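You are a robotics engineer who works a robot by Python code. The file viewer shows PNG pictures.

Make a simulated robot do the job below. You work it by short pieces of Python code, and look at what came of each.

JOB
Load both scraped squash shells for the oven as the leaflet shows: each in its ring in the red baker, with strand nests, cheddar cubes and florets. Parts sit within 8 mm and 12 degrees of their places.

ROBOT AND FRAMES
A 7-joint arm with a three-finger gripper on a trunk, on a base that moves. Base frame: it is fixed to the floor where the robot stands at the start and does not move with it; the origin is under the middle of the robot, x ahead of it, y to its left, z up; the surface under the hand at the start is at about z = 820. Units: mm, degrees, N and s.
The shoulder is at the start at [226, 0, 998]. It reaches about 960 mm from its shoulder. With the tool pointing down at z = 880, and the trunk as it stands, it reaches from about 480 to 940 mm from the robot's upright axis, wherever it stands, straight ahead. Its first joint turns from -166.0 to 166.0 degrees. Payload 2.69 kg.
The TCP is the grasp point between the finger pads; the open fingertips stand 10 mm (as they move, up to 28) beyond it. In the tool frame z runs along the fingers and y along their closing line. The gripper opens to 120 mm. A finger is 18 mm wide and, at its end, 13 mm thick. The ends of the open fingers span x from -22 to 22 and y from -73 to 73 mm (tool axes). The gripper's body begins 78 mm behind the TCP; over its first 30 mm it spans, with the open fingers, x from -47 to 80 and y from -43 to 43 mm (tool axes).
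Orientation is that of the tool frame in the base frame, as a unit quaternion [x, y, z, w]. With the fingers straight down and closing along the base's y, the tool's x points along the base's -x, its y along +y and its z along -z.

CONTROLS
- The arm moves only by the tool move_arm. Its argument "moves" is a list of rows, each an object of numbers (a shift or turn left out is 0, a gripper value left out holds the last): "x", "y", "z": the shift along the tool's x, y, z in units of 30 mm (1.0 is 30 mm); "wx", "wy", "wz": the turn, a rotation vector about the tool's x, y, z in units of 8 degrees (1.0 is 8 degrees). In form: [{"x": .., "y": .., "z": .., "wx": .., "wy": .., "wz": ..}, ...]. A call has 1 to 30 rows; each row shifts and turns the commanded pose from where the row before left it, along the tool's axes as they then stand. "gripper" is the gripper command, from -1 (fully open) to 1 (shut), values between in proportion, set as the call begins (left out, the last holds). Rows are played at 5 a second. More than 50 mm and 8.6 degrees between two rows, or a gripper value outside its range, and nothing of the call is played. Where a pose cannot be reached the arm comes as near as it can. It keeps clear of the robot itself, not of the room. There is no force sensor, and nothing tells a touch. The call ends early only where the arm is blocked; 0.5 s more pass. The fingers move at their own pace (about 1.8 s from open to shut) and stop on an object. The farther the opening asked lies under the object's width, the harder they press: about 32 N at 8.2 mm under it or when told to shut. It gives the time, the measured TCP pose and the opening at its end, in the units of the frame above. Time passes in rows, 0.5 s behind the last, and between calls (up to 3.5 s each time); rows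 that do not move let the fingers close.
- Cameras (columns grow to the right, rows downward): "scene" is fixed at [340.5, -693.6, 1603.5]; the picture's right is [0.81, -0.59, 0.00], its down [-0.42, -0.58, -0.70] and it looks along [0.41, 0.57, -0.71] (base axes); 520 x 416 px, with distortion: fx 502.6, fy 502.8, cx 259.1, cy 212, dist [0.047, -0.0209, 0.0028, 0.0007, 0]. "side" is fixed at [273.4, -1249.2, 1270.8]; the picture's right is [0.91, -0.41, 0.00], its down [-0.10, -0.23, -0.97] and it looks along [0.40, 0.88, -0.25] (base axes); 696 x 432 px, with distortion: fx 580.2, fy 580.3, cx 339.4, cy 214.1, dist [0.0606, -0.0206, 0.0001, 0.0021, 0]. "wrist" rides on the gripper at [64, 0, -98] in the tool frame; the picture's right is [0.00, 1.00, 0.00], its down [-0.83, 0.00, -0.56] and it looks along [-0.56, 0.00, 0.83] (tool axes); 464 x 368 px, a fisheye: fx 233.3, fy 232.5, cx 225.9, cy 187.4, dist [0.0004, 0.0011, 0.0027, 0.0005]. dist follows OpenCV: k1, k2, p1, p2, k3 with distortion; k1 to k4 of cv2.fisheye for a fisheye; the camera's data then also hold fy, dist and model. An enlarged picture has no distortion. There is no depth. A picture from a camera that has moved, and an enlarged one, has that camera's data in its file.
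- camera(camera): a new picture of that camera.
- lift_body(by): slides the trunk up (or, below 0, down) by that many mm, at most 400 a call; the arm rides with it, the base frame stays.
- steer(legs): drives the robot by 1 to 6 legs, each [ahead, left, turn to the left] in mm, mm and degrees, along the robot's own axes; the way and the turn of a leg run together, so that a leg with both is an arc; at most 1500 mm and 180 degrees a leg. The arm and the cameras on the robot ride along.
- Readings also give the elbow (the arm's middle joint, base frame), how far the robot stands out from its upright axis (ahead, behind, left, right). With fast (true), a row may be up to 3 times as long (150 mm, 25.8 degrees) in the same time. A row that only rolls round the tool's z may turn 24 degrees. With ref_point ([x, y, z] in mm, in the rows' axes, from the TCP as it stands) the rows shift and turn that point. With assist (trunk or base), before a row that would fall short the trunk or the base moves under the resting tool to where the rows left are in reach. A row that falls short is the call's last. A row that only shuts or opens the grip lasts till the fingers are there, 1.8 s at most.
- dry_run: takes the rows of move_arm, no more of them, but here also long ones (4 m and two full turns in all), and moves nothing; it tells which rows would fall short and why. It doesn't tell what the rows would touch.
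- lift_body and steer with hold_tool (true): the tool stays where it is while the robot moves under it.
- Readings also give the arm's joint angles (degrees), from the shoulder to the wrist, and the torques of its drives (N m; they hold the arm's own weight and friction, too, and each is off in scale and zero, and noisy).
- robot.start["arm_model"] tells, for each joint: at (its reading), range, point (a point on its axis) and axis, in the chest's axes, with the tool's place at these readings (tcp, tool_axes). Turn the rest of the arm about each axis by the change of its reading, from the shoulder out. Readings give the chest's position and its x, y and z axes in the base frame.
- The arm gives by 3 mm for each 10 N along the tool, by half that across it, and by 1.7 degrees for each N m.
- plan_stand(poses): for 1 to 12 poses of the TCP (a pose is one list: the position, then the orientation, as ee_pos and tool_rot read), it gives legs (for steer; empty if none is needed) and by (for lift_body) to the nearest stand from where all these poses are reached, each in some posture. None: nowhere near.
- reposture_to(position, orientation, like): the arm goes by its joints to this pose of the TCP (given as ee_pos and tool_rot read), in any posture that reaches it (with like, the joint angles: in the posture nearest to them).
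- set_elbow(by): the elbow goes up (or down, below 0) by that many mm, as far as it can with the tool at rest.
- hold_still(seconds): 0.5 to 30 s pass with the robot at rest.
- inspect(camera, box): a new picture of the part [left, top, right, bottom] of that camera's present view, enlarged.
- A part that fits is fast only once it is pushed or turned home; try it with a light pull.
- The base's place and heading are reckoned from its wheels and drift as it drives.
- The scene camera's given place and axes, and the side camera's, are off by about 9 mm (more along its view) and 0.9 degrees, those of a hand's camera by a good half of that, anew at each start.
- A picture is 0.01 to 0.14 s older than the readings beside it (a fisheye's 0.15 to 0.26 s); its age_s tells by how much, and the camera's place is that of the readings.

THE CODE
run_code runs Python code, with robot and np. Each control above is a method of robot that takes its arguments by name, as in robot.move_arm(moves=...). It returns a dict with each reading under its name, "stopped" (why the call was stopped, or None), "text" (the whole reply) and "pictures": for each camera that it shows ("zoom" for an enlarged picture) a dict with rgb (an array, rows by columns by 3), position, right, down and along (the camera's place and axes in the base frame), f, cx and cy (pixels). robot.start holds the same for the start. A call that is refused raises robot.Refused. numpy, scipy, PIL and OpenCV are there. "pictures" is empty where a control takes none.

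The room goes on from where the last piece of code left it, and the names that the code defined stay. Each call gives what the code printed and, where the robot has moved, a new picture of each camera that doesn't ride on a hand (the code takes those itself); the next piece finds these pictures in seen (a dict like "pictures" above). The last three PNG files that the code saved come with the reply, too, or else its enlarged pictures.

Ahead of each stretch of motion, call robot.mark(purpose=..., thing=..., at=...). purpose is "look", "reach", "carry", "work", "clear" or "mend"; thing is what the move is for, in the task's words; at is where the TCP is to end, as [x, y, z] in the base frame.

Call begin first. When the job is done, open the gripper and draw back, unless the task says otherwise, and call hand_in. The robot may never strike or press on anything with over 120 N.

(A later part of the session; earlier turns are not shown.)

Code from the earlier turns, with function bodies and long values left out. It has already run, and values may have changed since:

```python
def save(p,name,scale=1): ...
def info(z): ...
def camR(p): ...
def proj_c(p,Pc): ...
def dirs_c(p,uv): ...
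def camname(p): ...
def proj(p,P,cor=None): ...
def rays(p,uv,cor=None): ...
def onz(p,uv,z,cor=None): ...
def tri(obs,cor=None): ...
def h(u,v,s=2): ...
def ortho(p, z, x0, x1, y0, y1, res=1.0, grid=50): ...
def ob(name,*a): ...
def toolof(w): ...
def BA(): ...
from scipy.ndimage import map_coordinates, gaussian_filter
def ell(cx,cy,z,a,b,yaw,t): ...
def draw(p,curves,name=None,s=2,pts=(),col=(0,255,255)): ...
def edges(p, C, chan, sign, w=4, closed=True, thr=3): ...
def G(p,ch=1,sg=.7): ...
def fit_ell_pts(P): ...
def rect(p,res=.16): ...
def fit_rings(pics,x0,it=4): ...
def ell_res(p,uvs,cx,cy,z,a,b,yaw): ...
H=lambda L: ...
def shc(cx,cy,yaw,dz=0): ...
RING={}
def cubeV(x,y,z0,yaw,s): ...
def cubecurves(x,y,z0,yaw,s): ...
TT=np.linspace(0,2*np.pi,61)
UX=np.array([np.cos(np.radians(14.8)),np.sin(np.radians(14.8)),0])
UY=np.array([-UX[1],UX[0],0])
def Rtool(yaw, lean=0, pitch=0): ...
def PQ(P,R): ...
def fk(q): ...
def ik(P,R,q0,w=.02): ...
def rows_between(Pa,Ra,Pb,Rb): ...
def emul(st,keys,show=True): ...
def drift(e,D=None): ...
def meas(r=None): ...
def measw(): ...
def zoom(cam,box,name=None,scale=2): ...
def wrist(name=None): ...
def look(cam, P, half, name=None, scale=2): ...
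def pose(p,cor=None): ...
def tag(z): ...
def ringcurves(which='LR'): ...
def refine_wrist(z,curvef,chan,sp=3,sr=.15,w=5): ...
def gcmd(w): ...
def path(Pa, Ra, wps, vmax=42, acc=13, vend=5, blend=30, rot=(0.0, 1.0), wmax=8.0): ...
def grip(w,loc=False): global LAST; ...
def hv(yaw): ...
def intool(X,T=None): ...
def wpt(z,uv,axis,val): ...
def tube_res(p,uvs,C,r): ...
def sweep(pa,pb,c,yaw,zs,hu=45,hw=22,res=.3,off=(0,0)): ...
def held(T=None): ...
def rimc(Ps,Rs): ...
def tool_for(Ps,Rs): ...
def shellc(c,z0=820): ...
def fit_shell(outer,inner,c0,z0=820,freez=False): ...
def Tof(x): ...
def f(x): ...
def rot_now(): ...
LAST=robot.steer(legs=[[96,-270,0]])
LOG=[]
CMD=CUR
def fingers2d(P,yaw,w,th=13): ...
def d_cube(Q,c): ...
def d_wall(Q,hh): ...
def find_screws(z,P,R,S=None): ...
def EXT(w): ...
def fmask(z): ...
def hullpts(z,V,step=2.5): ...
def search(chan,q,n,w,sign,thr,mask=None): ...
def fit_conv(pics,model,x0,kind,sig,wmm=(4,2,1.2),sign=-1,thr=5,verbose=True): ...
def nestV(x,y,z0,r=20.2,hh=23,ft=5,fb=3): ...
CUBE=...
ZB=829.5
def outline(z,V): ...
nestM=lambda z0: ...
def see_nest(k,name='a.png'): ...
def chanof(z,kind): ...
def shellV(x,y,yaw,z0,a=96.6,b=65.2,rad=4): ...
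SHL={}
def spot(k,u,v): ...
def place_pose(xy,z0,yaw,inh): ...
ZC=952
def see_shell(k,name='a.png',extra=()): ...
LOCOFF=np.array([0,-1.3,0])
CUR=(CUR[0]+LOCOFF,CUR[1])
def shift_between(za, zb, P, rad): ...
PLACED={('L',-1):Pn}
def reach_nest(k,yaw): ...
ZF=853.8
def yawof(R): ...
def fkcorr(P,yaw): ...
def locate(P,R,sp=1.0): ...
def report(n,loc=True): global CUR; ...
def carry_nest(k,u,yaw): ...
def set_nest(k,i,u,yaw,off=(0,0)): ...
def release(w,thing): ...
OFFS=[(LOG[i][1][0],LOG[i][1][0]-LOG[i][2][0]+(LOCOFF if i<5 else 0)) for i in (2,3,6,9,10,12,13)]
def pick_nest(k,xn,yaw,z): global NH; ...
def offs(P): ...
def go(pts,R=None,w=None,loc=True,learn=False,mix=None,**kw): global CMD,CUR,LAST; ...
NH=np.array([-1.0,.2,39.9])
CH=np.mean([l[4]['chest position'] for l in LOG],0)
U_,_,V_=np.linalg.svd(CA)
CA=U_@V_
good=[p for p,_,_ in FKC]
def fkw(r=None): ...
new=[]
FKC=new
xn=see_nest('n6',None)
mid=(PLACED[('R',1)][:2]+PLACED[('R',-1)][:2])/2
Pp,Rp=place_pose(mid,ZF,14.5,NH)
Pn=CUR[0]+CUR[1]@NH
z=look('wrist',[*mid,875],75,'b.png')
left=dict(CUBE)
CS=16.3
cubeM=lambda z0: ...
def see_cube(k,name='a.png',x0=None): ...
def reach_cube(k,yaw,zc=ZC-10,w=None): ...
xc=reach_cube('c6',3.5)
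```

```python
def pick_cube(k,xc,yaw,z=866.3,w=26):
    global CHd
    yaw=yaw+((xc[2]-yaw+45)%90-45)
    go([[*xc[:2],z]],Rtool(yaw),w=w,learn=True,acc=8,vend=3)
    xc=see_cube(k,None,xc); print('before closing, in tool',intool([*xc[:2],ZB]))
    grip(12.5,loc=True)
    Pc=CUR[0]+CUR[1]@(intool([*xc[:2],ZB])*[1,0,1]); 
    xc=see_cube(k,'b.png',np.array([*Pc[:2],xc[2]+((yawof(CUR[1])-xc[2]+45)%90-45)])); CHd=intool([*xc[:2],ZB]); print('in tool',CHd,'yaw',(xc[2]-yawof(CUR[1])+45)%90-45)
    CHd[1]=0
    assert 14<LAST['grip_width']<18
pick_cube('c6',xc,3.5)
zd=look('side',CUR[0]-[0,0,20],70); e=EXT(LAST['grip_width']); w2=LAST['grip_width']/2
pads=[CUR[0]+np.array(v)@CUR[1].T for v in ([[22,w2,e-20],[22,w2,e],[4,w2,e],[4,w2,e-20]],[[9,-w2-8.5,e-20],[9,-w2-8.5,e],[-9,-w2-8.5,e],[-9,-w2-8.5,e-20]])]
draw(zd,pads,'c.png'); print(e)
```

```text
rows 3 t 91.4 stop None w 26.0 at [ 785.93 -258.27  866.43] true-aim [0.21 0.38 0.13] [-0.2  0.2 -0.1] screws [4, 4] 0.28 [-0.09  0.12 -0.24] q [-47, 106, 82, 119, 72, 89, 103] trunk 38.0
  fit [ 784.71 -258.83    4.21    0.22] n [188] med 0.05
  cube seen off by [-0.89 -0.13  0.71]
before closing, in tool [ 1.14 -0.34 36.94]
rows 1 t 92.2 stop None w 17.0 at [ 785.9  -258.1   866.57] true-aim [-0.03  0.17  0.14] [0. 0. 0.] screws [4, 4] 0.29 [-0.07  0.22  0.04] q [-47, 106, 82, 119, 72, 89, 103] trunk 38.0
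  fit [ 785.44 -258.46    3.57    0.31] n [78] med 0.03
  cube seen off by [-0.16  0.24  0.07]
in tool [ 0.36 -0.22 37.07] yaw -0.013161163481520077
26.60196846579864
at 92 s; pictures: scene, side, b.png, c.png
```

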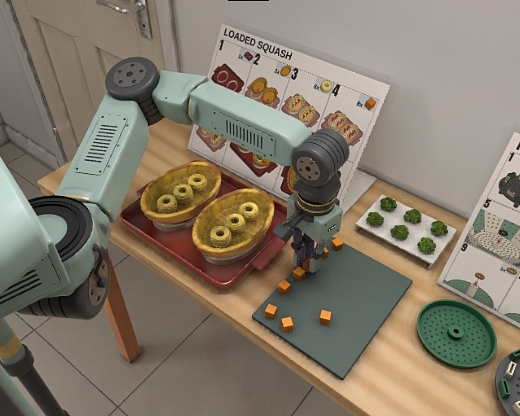

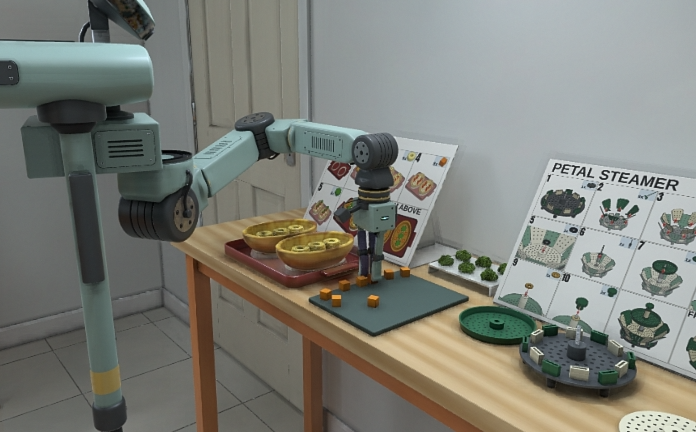

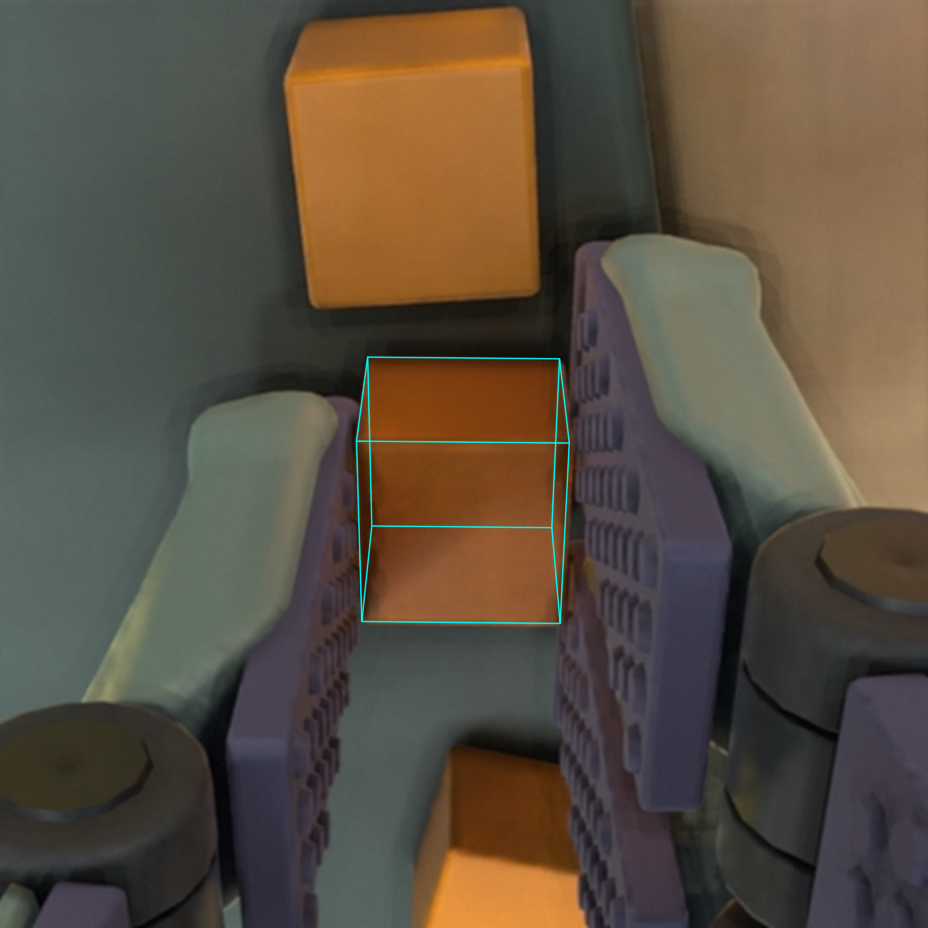

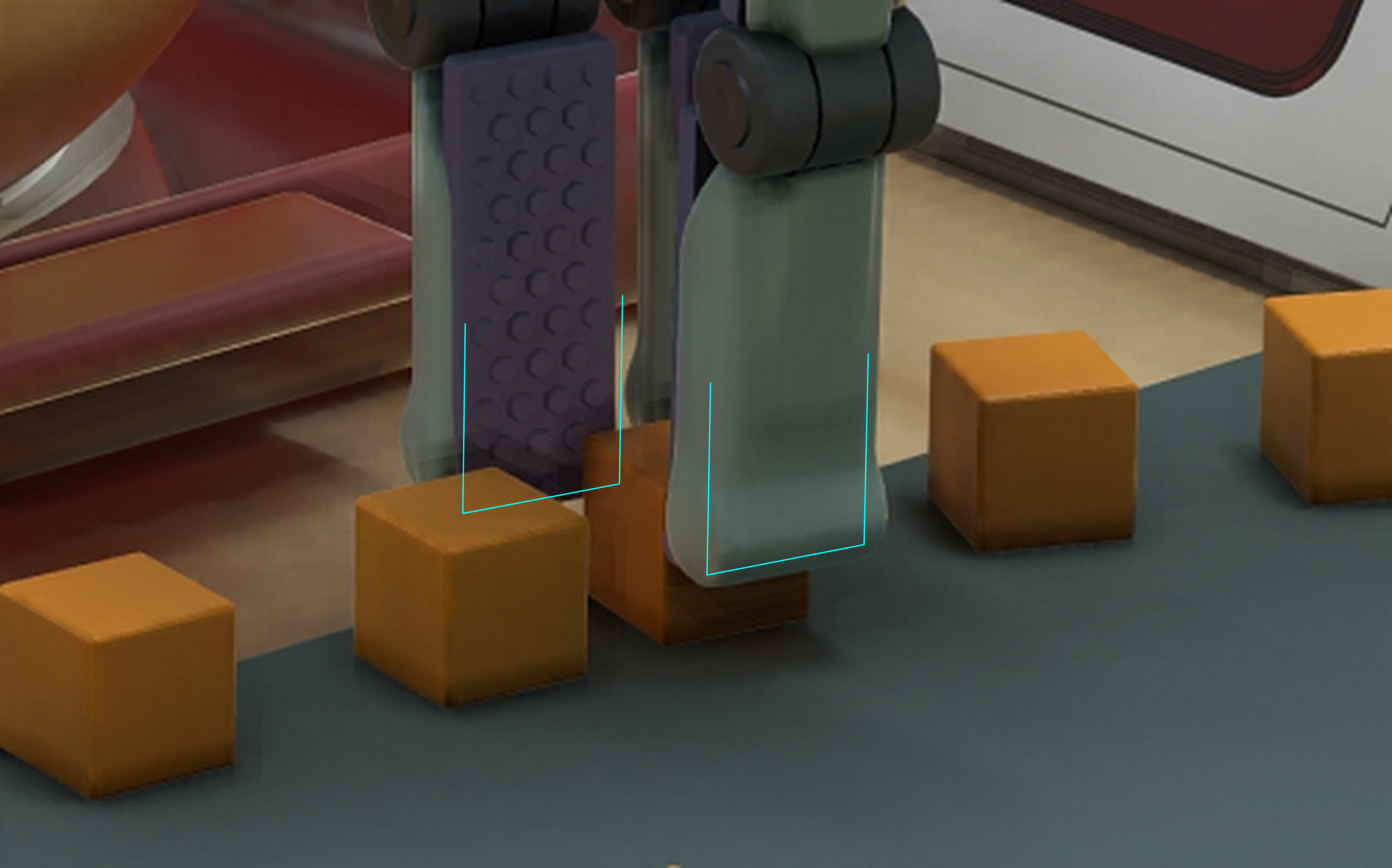

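```python
CS=16.8
ZREL=905.8
def carry_cube(k,u,v,dyaw,zc=ZC-8):
    global TGT
    yaw=SHL[k][2]*.5+14.8*.5+dyaw; R=Rtool(yaw); xy=spot(k,u,v); Pp=np.array([*(xy-(R@CHd)[:2]),ZREL]); TGT=(Pp,R,k,u,v)
    robot.mark(purpose='carry',thing='cheddar cube into the %s squash shell'%{'L':'left','R':'right'}[k],at=Pp.round(0).tolist())
    go([[*CUR[0][:2],zc],[*Pp[:2],zc],Pp+[0,0,11]],R,blend=[45,24],rot=(.12,.88))
    z=look('wrist',[*spot(k,u*.4,v*.4),872],70); Pc=CUR[0]+CUR[1]@CHd
    draw(z,[outline(z,nestM(ZF+.4)([*P[:2],0])) for kk,P in PLACED.items() if kk[0]==k]+[outline(z,shellV(*SHL[k])),outline(z,cubeV(*Pc,yawof(CUR[1]),CS))],'a.png')
carry_cube('L',-21.5,-29.3,0)
zd=look('side',CUR[0]-[0,0,30],80,'b.png')
```

```text
rows 12 t 95.0 stop None w 17.0 at [671.76  -2.32 917.14] true-aim [1.09 0.32 0.34] [-0.1  0.1  0. ] screws [4, 4] 0.22 [-0.3  -0.31  0.17] q [-97, 103, 67, 132, 65, 98, 127] trunk 38.0
at 95 s; pictures: scene, side, a.png, b.png
```

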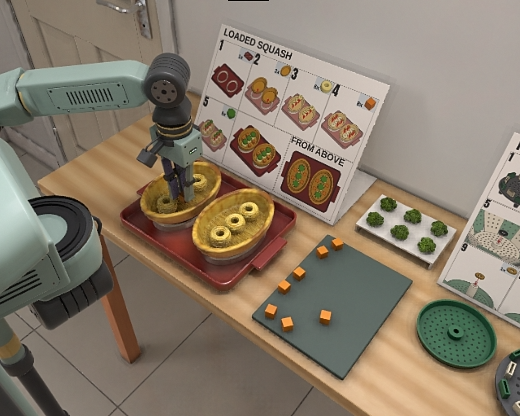

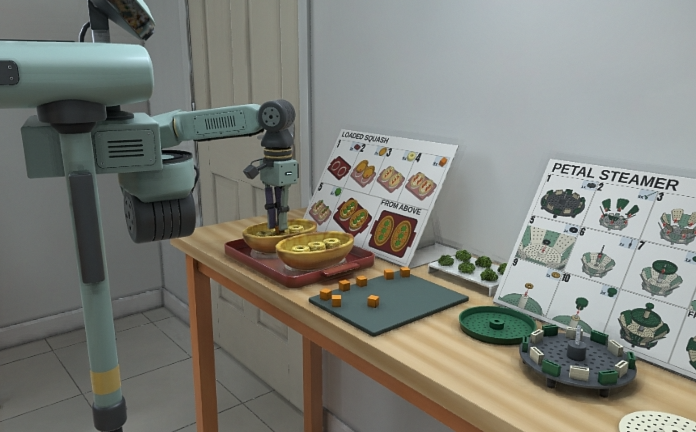

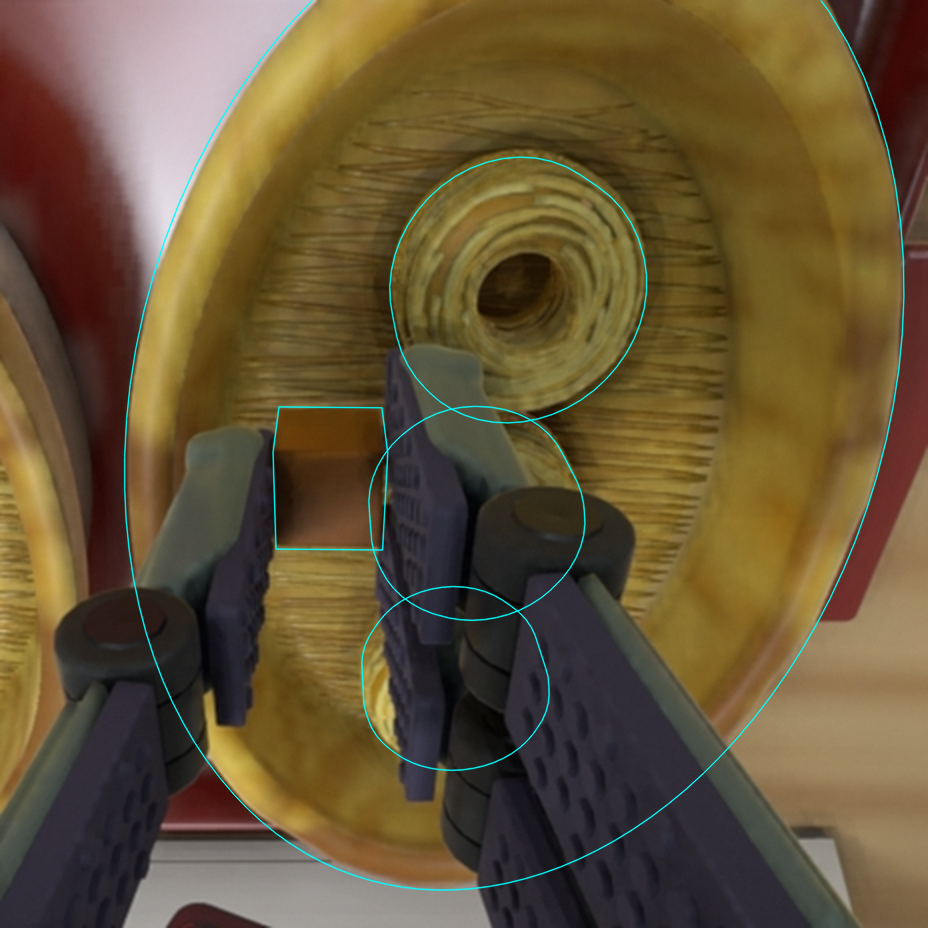

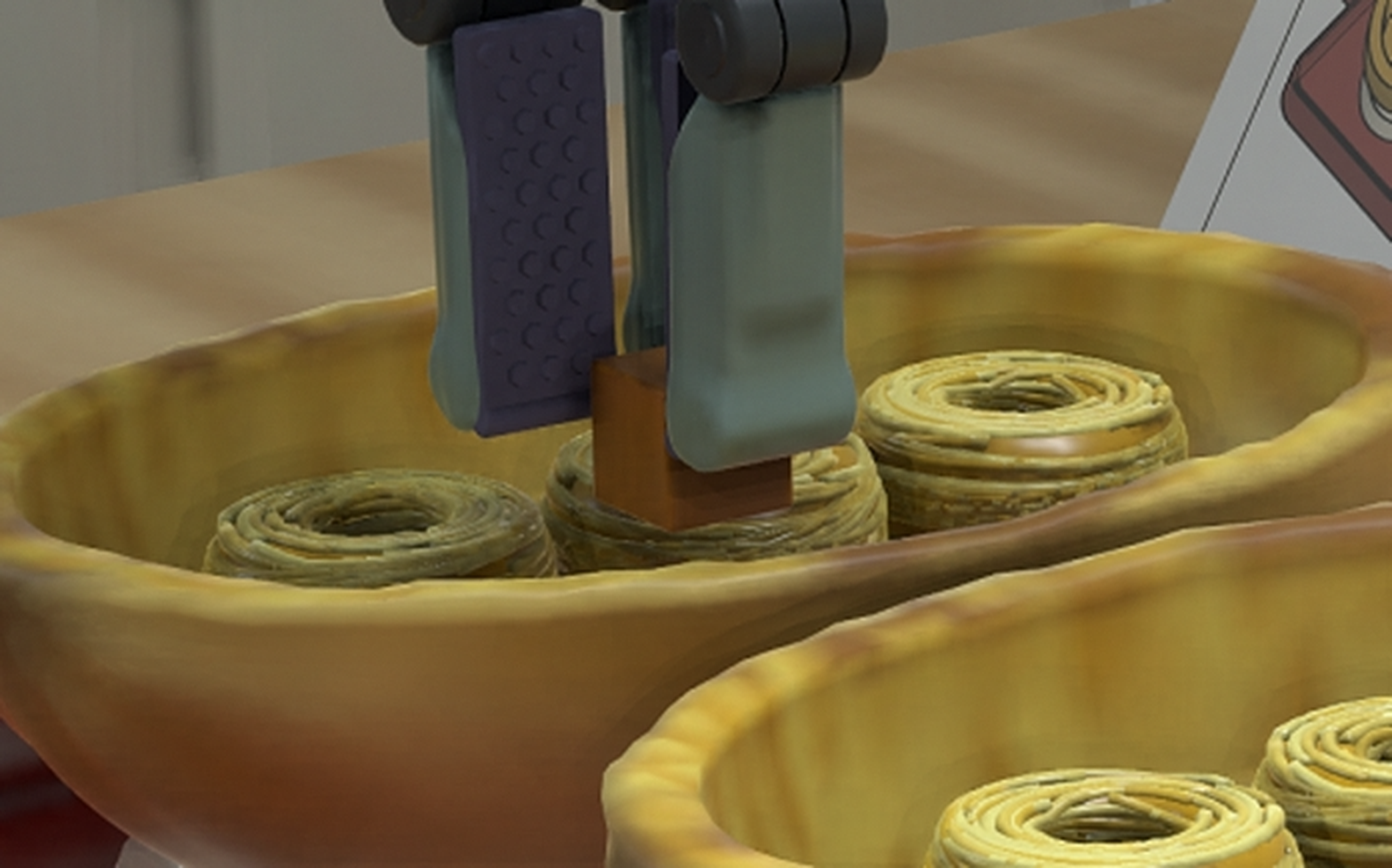

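```python
CPL={}
def cube_fit_placed(k,u,v,name=None,cams=('wrist',)):
    xy=spot(k,u,v); pics=[look(c,[*xy,ZF+8],36 if c=='wrist' else 70) for c in cams]
    x=fit_conv(pics,lambda x:cubeV(x[0],x[1],ZF,x[2],CS),[*xy,14],'cube2',[5,5,8],wmm=(4,2.5,1.5,1),thr=3)
    if name: draw(pics[0],cubecurves(x[0],x[1],ZF,x[2],CS),name)
    su,sv=np.sign(u)*22.4,np.sign(v)*30.6; d=x[:2]-spot(k,su,sv); dr=x[:2]-(RING[k]+UX[:2]*su+UY[:2]*sv)
    print('  cube',k,su,sv,'off in shell frame',np.array([d@UX[:2],d@UY[:2]]),'in baker frame',np.array([dr@UX[:2],dr@UY[:2]]),'turn',round(x[2]-14.8,1)); CPL[(k,su,sv)]=x; return x
_ch2=chanof
def chanof(z,kind):
    if kind=='cube2':
        c=z['rgb'].astype(float); return gaussian_filter(np.clip((c[...,0]-c[...,1])/(c[...,0]+c[...,1]+10),.08,.27)*400,.9)
    return _ch2(z,kind)
def set_cube(off=(0,0)):
    Pp,R,k,u,v=TGT
    go([Pp+[*off,0]],R,acc=5,vend=3,learn=True); print('tips',round(CUR[0][2]-27.2,1),'cube foot',round((CUR[0]+CUR[1]@CHd)[2],1))
    assert CUR[0][2]<ZREL+2.5
    release(21.5,'cheddar cube in the squash shell')
    cube_fit_placed(k,u,v,'b.png')
set_cube()
zd=look('scene',[*spot('L',-10,-10),865],80,'c.png')
```

```text
rows 3 t 95.9 stop None w 17.0 at [670.48  -2.59 906.46] true-aim [-0.19  0.05  0.66] [-0.2  0.1 -0. ] screws [4, 4] 0.16 [0.23 0.5  0.53] q [-98, 102, 68, 133, 66, 97, 126] trunk 38.0
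tips 879.3 cube foot 869.4
rows 1 t 96.5 stop None w 21.5 at [670.49  -2.43 906.47] true-aim [0.02 0.16 0.01] [-0. -0.  0.] screws [4, 4] 0.18 [-0.24  0.1   0.08] q [-98, 102, 68, 133, 66, 97, 126] trunk 38.0
  fit [669.95  -4.15  18.89] n [158] med 0.17
  cube L -22.4 -30.6 off in shell frame [ 0.23 -0.02] in baker frame [0.23 1.3 ] turn 4.1
at 97 s; pictures: scene, side, b.png, c.png
```

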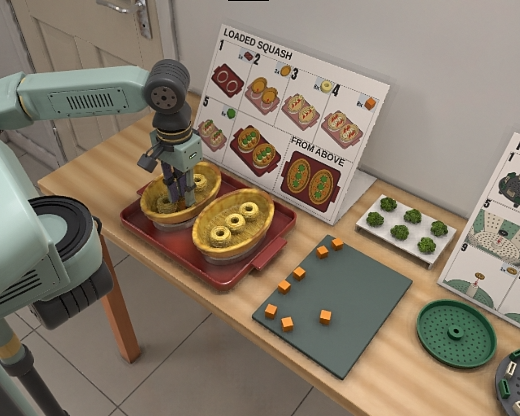

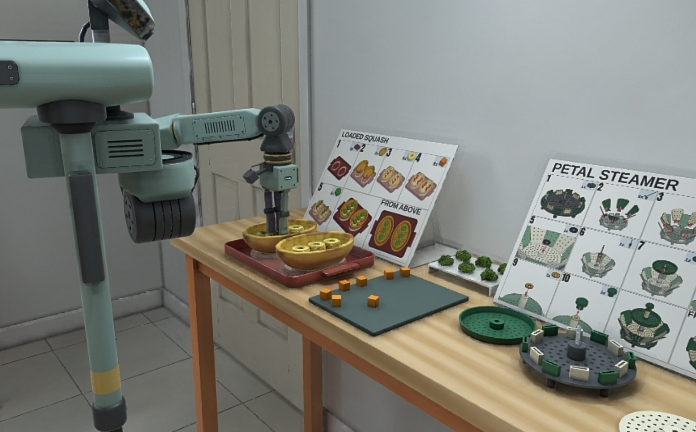

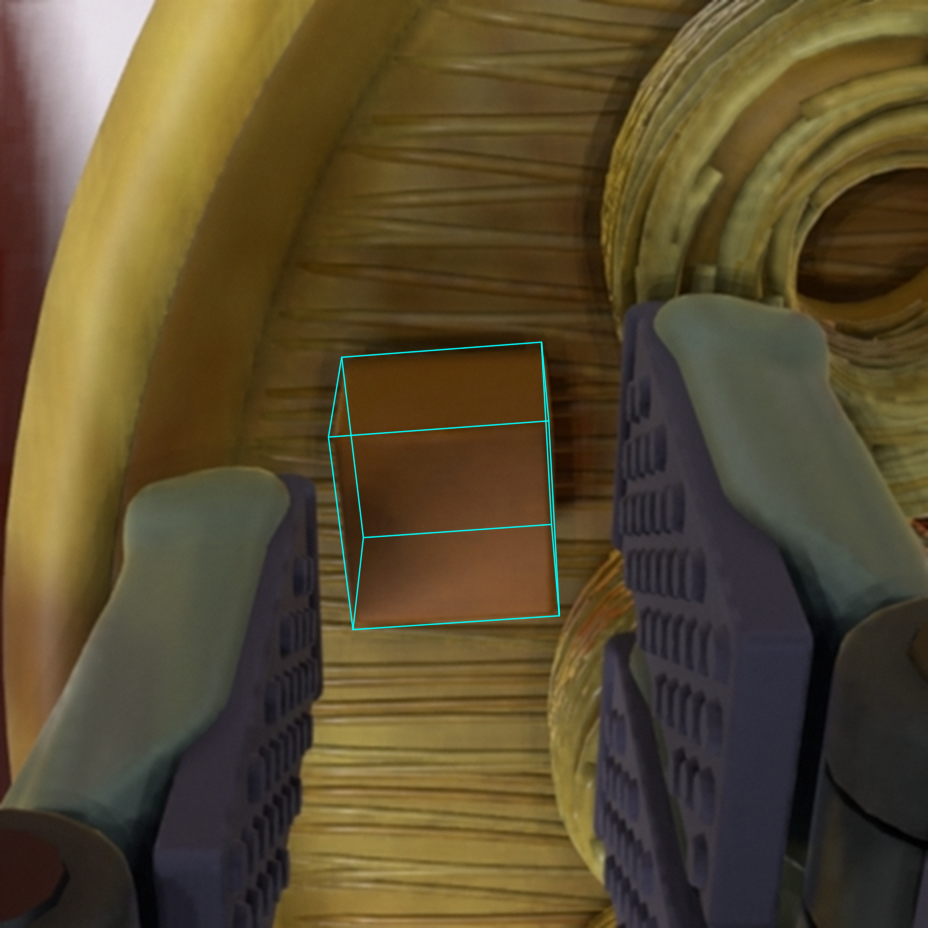

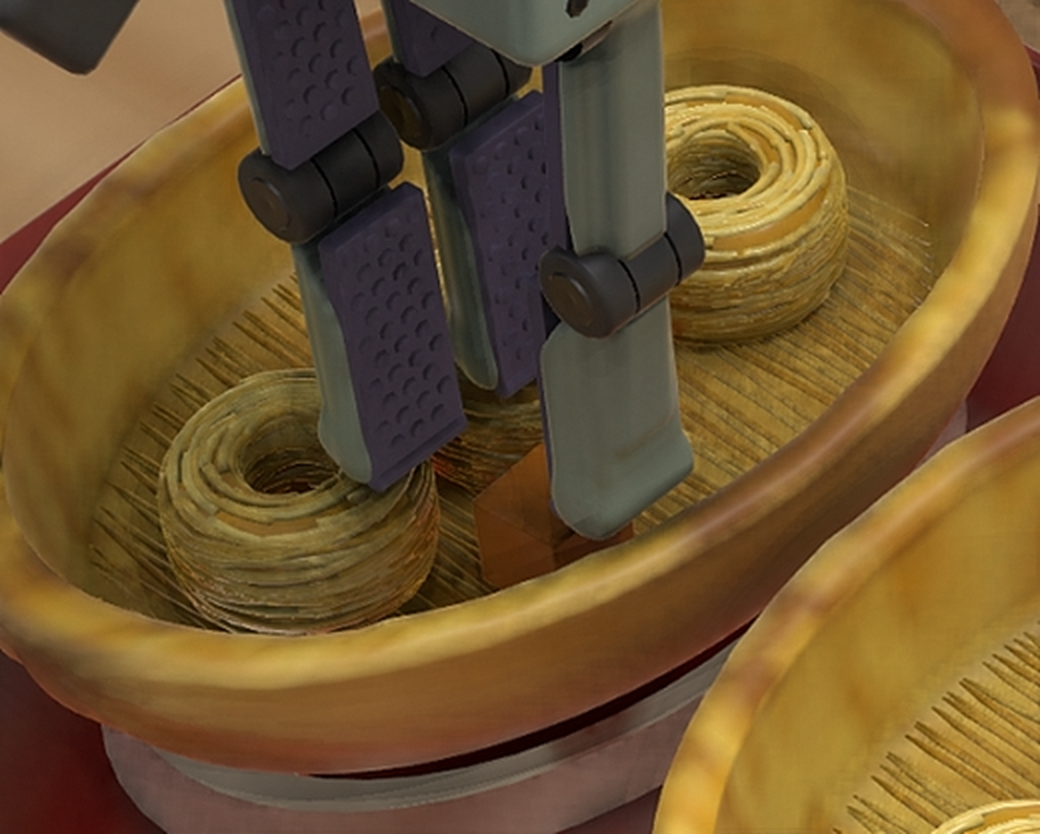

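```python
def pick_cube(k,xc,yaw,z=866.8,w=26,wg=15.0):
    global CHd
    yaw=yaw+((xc[2]-yaw+45)%90-45)
    go([[*xc[:2],z]],Rtool(yaw),w=w,learn=True,acc=8,vend=3)
    xc=see_cube(k,None,xc); print('before closing, in tool',intool([*xc[:2],ZB]))
    assert CUR[0][2]<z+1.8
    grip(wg,loc=True)
    Pc=CUR[0]+CUR[1]@(intool([*xc[:2],ZB])*[1,0,1]); 
    xc=see_cube(k,'c.png',np.array([*Pc[:2],xc[2]+((yawof(CUR[1])-xc[2]+45)%90-45)])); CHd=intool([*xc[:2],ZB]); print('in tool',CHd,'yaw',round((xc[2]-yawof(CUR[1])+45)%90-45,1))
    CHd[1]=0
    assert 16<LAST['grip_width']<18.2
ZREL=905.3
xc=reach_cube('c5',7.5,zc=938)
pick_cube('c5',xc,7.5)
carry_cube('R',-21.8,-29.5,0,zc=942)
```

```text
rows 11 t 99.1 stop None w 21.5 at [ 757.94 -264.57  886.49] true-aim [-0.26 -1.07  0.49] [-0.   0.1 -0.1] screws [4, 4] 0.3 [0.27 0.14 0.77] q [-48, 109, 80, 123, 68, 88, 96] trunk 38.0
  fit [ 758.08 -263.27    7.75   -0.19] n [189] med 0.11
  cube seen off by [-0.12  0.23  0.25]
rows 3 t 100.0 stop None w 25.5 at [ 757.84 -262.65  866.01] true-aim [-0.23  0.62 -0.79] [0.1 0.1 0.2] screws [4, 4] 0.26 [0.2  0.13 0.53] q [-48, 108, 82, 124, 71, 86, 95] trunk 38.0
  fit [ 757.07 -263.43    8.32   -0.46] n [186] med 0.08
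  cube seen off by [-1.13  0.07  0.82]
before closing, in tool [ 0.84 -0.72 36.51]
rows 1 t 100.6 stop None w 17.3 at [ 757.76 -262.81  866.17] true-aim [-0.08 -0.16  0.17] [-0. -0.  0.] screws [4, 4] 0.29 [ 0.02 -0.09  0.45] q [-48, 108, 82, 124, 71, 86, 95] trunk 38.0
  fit [ 757.51 -263.12    8.07   -0.32] n [79] med 0.02
  cube seen off by [-0.69  0.38  0.57]
in tool [ 0.25 -0.32 36.67] yaw 0.2
rows 8 t 102.5 stop None w 17.3 at [ 708.11 -141.78  916.98] true-aim [ 0.77 -0.88  0.68] [-0.   0.2 -0.2] screws [4, 4] 0.23 [-0.45  0.01 -0.2 ] q [-72, 104, 67, 132, 65, 97, 101] trunk 38.0
at 103 s; pictures: scene, side, c.png, a.png
```

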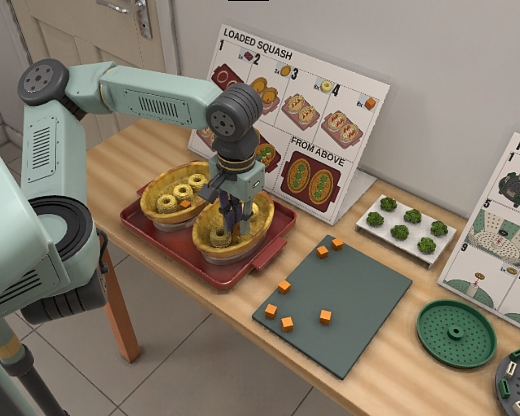

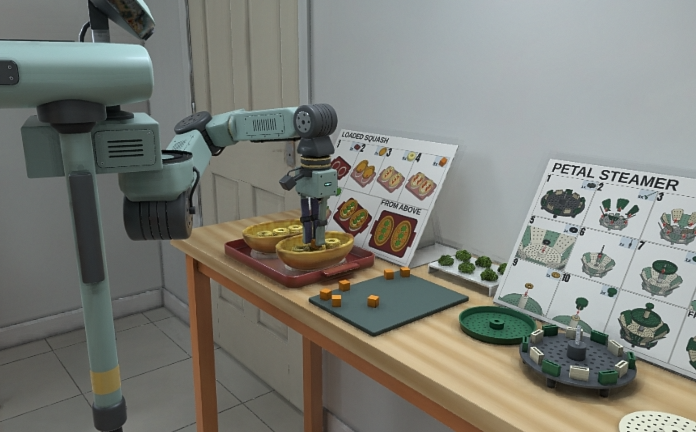

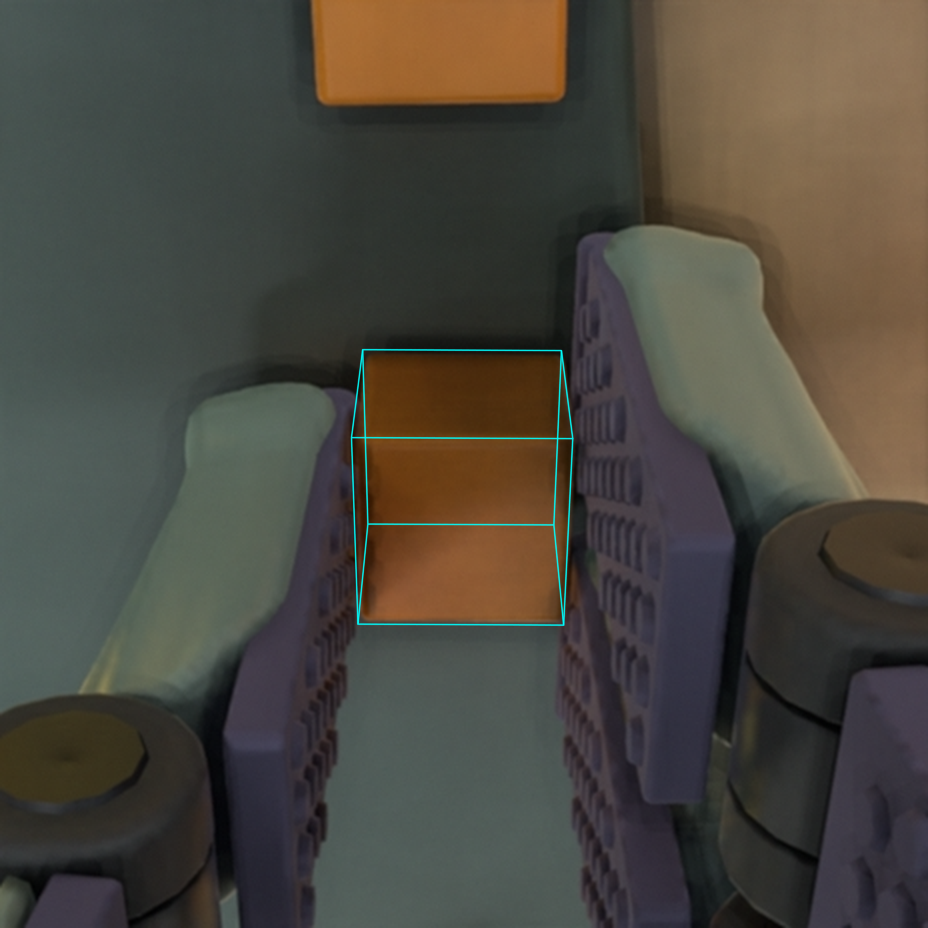

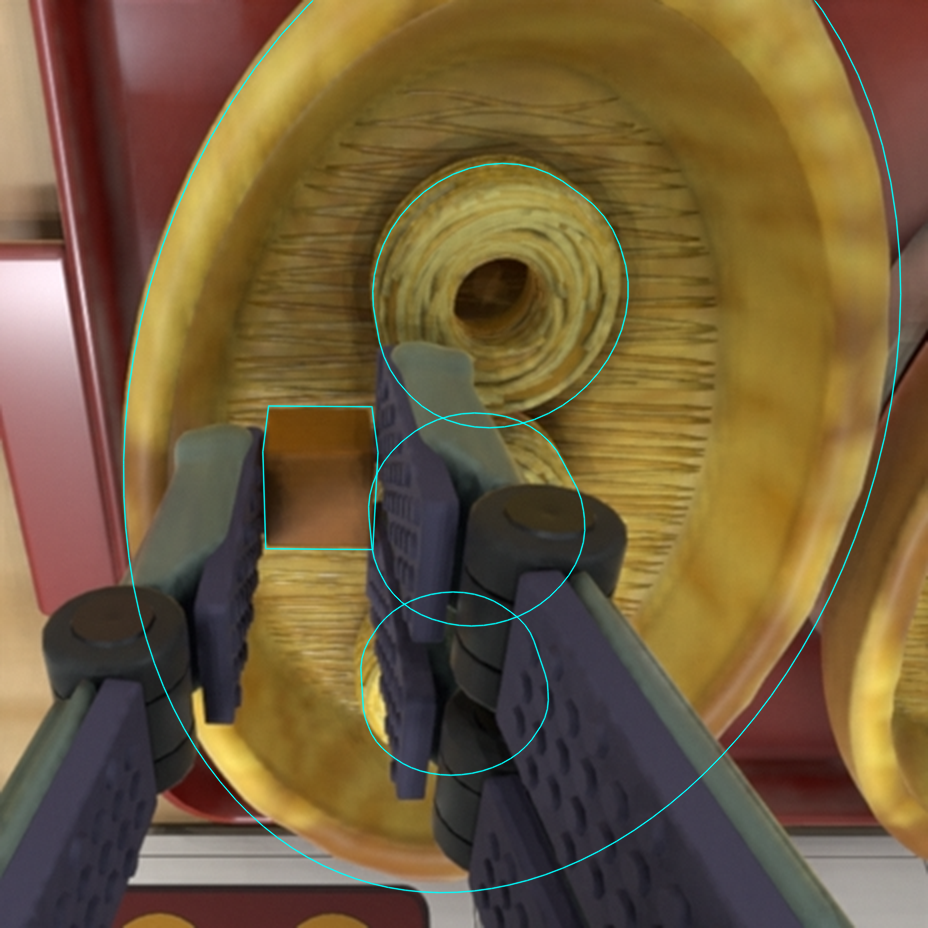

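```python
set_cube()
print('let go at',(CUR[0]+CUR[1]@CHd),yawof(CUR[1]))
cube_fit_placed('L',-22,-30,'c.png',cams=('scene',))
```

```text
rows 3 t 103.4 stop None w 17.3 at [ 707.87 -140.78  905.86] true-aim [0.53 0.12 0.56] [ 0.1  0.1 -0.1] screws [4, 4] 0.26 [-0.2  -0.16 -0.43] q [-72, 103, 69, 133, 66, 96, 100] trunk 38.0
tips 878.7 cube foot 869.2
rows 1 t 103.9 stop None w 21.6 at [ 707.97 -140.69  905.79] true-aim [ 0.1   0.09 -0.07] [-0. -0. -0.] screws [4, 4] 0.25 [-0.02 -0.01 -0.32] q [-72, 103, 69, 133, 66, 96, 100] trunk 38.0
  fit [ 707.71 -141.01   15.49] n [174] med 0.16
  cube R -22.4 -30.6 off in shell frame [1.2  0.89] in baker frame [1.85 0.68] turn 0.7
let go at [ 707.64 -140.71  869.11] 14.332224068181919
  fit [670.59  -3.44  14.74] n [80] med 0.18
  cube L -22.4 -30.6 off in shell frame [1.03 0.51] in baker frame [1.03 1.82] turn -0.1
at 104 s; pictures: scene, side, b.png, c.png
```

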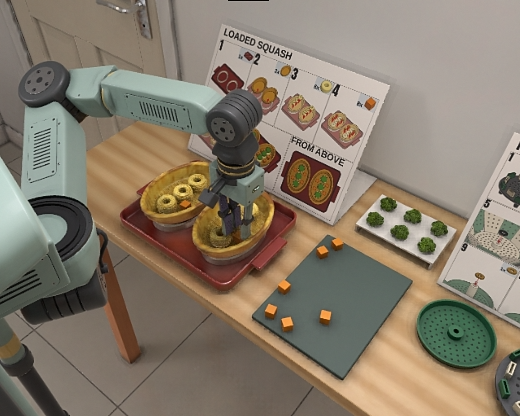

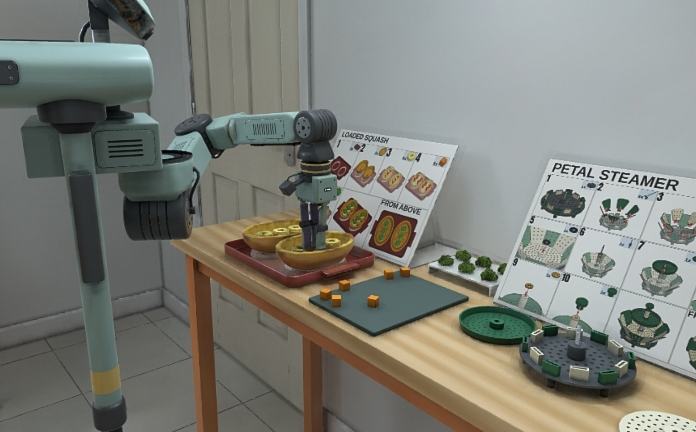

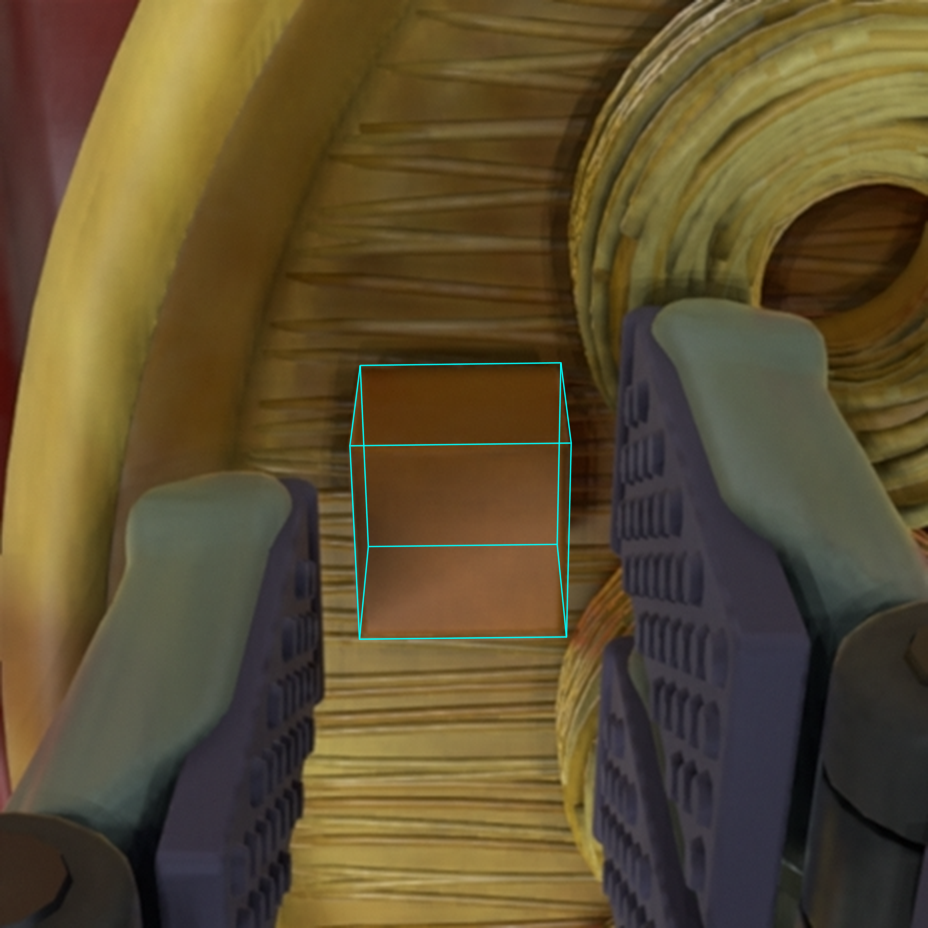

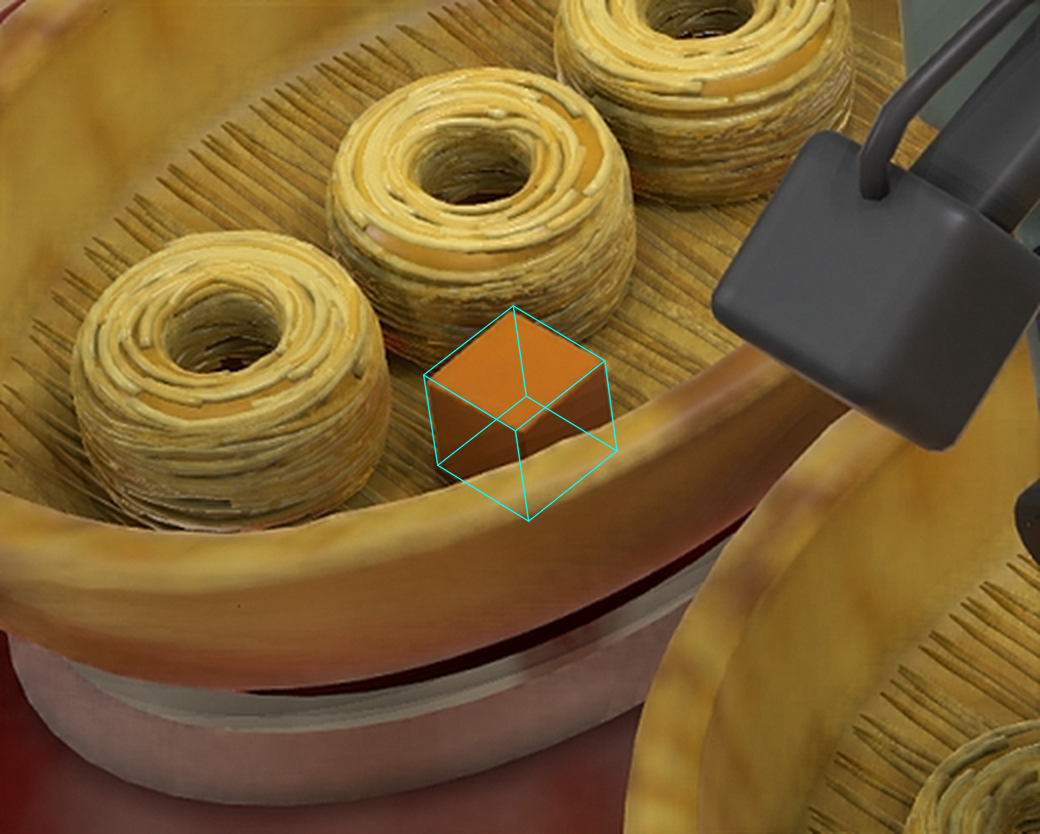

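```python
xc=reach_cube('c7',-10.2,zc=940)
pick_cube('c7',xc,-10.2)
carry_cube('L',21.5,-29.5,0,zc=942)
```

```text
rows 9 t 106.2 stop None w 21.6 at [ 828.94 -249.34  885.94] true-aim [ 0.94  0.76 -0.06] [ 0.  -0.   0.1] screws [4, 4] 0.25 [ 0.47 -0.15 -1.41] q [-44, 102, 80, 111, 75, 95, 122] trunk 38.0
  fit [ 828.2  -250.48   -9.89   -0.15] n [188] med 0.12
  cube seen off by [ 0.2  -0.38  0.31]
rows 3 t 107.2 stop None w 25.8 at [ 828.42 -250.48  866.87] true-aim [0.22 0.   0.07] [-0.  -0.  -0.2] screws [4, 4] 0.26 [ 0.61 -0.07 -0.89] q [-44, 101, 81, 112, 76, 94, 122] trunk 38.0
  fit [ 827.44 -250.35   -9.77   -0.34] n [188] med 0.06
  cube seen off by [-0.56 -0.25  0.43]
before closing, in tool [ 1.   -0.04 37.37]
rows 1 t 107.8 stop None w 17.2 at [ 828.28 -250.62  867.02] true-aim [-0.14 -0.14  0.15] [-0. -0. -0.] screws [4, 4] 0.27 [ 0.18 -0.18 -0.32] q [-44, 101, 81, 112, 76, 94, 122] trunk 38.0
  fit [ 827.86 -250.73   -9.98   -0.27] n [80] med 0.03
  cube seen off by [-0.14 -0.63  0.22]
in tool [ 0.42 -0.17 37.52] yaw 0.1
rows 12 t 110.6 stop None w 17.2 at [712.33   5.64 915.71] true-aim [-0.33 -1.22 -0.59] [-0.1  0.3 -0.3] screws [4, 4] 0.22 [-0.21  0.44 -1.73] q [-92, 104, 70, 126, 67, 97, 129] trunk 38.0
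at 111 s; pictures: scene, side, c.png, a.png
```

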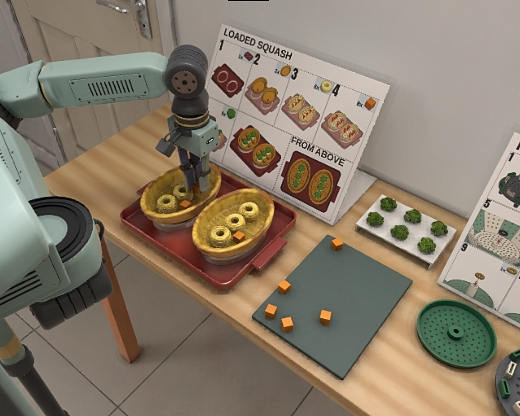

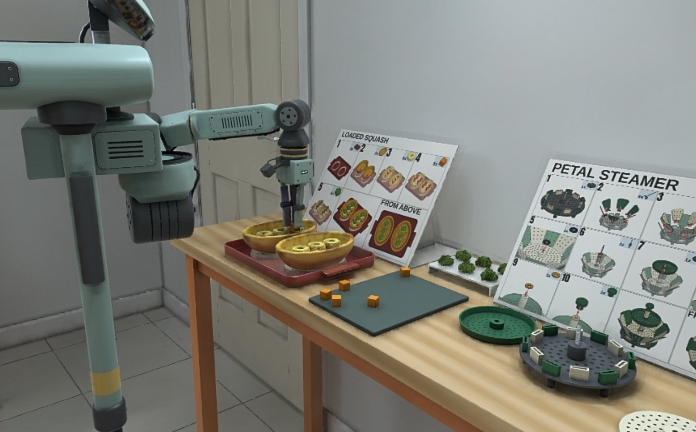

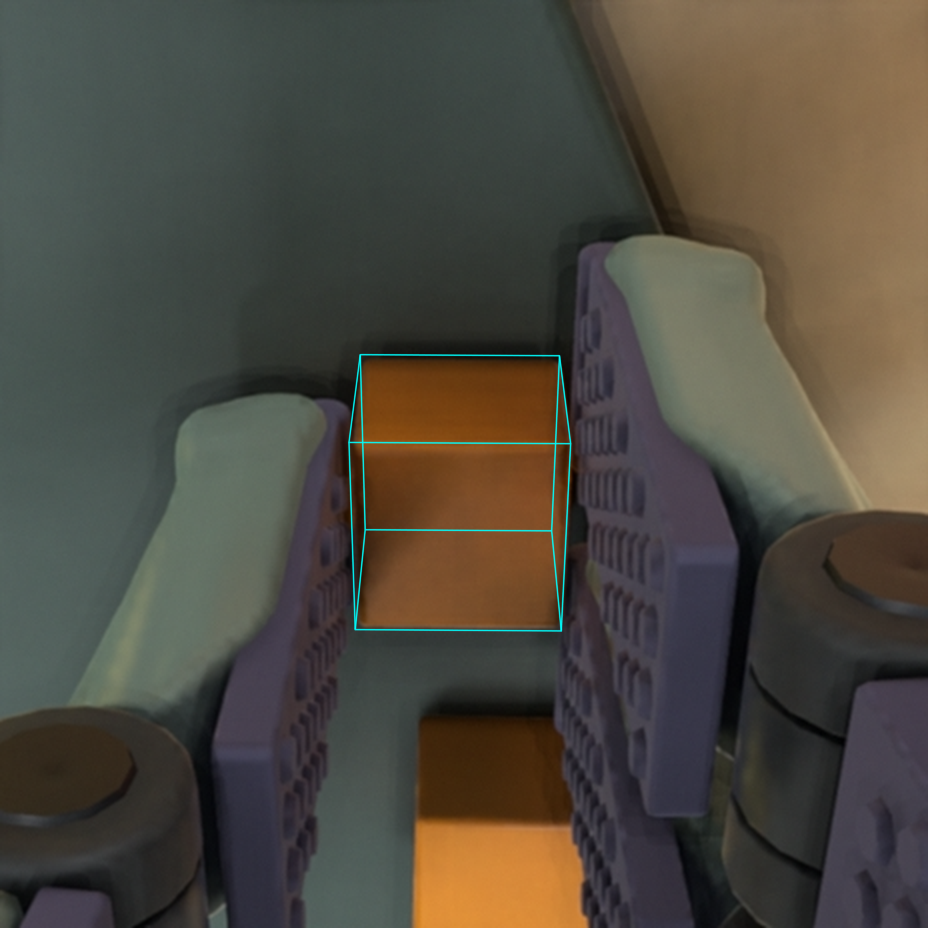

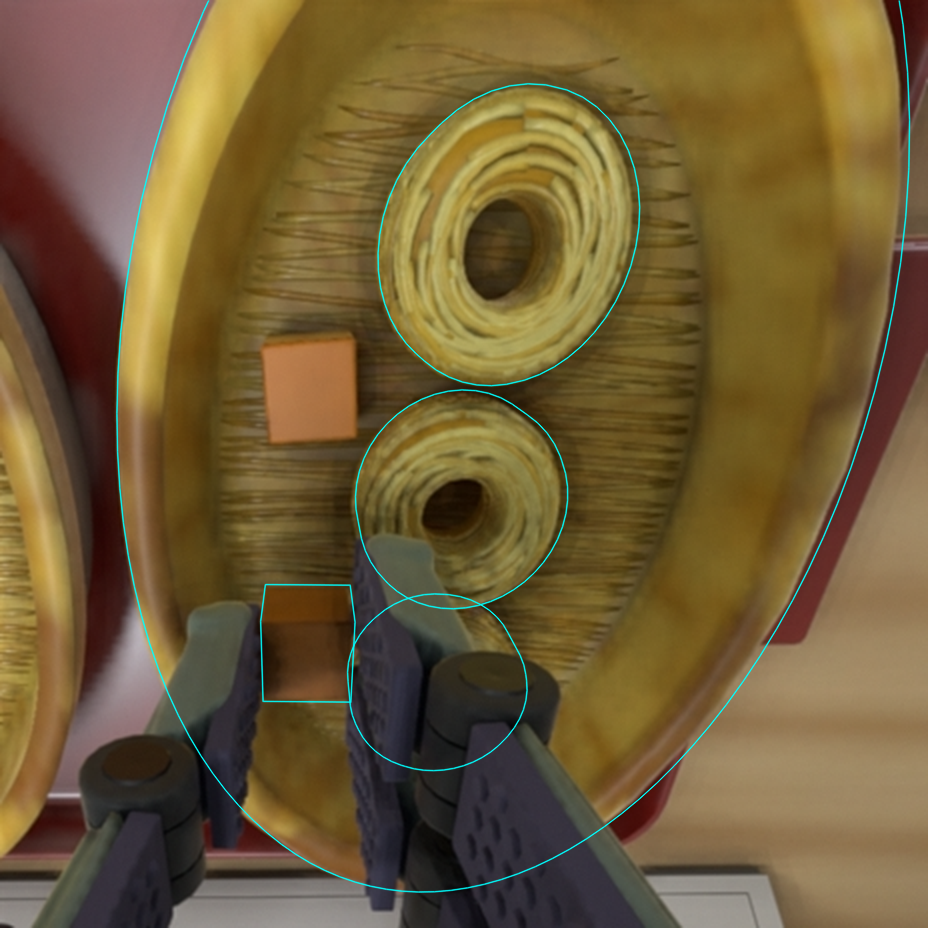

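```python
def ok_cube(k,u,v):
    x=CPL[(k,np.sign(u)*22.4,np.sign(v)*30.6)]; return abs(x[2]-14.3)<7 and np.linalg.norm(x[:2]-spot(k,np.sign(u)*22.4,np.sign(v)*30.6))<4.5
set_cube(); assert ok_cube('L',1,-1)
xc=reach_cube('c8',-11.8,zc=940)
pick_cube('c8',xc,-11.8)
carry_cube('R',21.5,-29.5,0,zc=942)
```

```text
rows 3 t 111.5 stop None w 17.2 at [713.47   6.99 905.57] true-aim [0.81 0.14 0.27] [-0.1  0.3 -0.2] screws [4, 4] 0.2 [ 0.04 -0.19 -1.09] q [-92, 103, 72, 126, 68, 97, 129] trunk 38.0
tips 878.4 cube foot 868.1
rows 1 t 112.1 stop None w 22.0 at [713.52   7.07 905.56] true-aim [ 0.05  0.07 -0.02] [ 0. -0. -0.] screws [4, 4] 0.22 [ 0.07 -0.05 -0.75] q [-92, 103, 72, 126, 68, 97, 129] trunk 38.0
  fit [713.12   5.88  14.96] n [187] med 0.25
  cube L 22.4 -30.6 off in shell frame [-0.25  0.06] in baker frame [-0.27 -0.03] turn 0.2
rows 12 t 115.0 stop None w 21.7 at [ 867.12 -252.46  887.29] true-aim [1.72 0.04 1.29] [ 0.   0.1 -0.1] screws [4, 4] 0.26 [ 0.32 -0.08  0.36] q [-42, 107, 85, 103, 72, 91, 130] trunk 38.0
  fit [ 865.72 -252.56  -11.34   -0.11] n [189] med 0.11
  cube seen off by [ 0.32 -0.06  0.46]
rows 3 t 115.8 stop None w 26.1 at [ 865.77 -251.92  866.54] true-aim [ 0.05  0.63 -0.26] [ 0.   0.  -0.1] screws [4, 4] 0.27 [-0.36 -0.43  0.81] q [-42, 106, 87, 104, 74, 89, 129] trunk 38.0
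  fit [ 864.9  -251.78  -11.21   -0.48] n [186] med 0.08
  cube seen off by [-0.5   0.72  0.59]
before closing, in tool [ 0.86 -0.04 37.04]
rows 1 t 116.4 stop None w 17.4 at [ 865.79 -251.9   866.65] true-aim [0.01 0.03 0.11] [-0. -0. -0.] screws [4, 4] 0.21 [0.28 0.4  0.08] q [-42, 106, 87, 104, 74, 89, 129] trunk 38.0
  fit [ 865.74 -252.08  -10.72   -0.38] n [79] med 0.03
  cube seen off by [0.34 0.42 1.08]
in tool [-0.01 -0.2  37.15] yaw 0.7
rows 9 t 118.5 stop None w 17.4 at [ 748.08 -130.81  917.65] true-aim [-0.98 -0.47  1.35] [-0.1  0.2 -0.1] screws [4, 4] 0.23 [0.25 0.06 0.63] q [-70, 106, 72, 126, 66, 95, 107] trunk 38.0
at 119 s; pictures: scene, side, b.png, c.png, a.png
```

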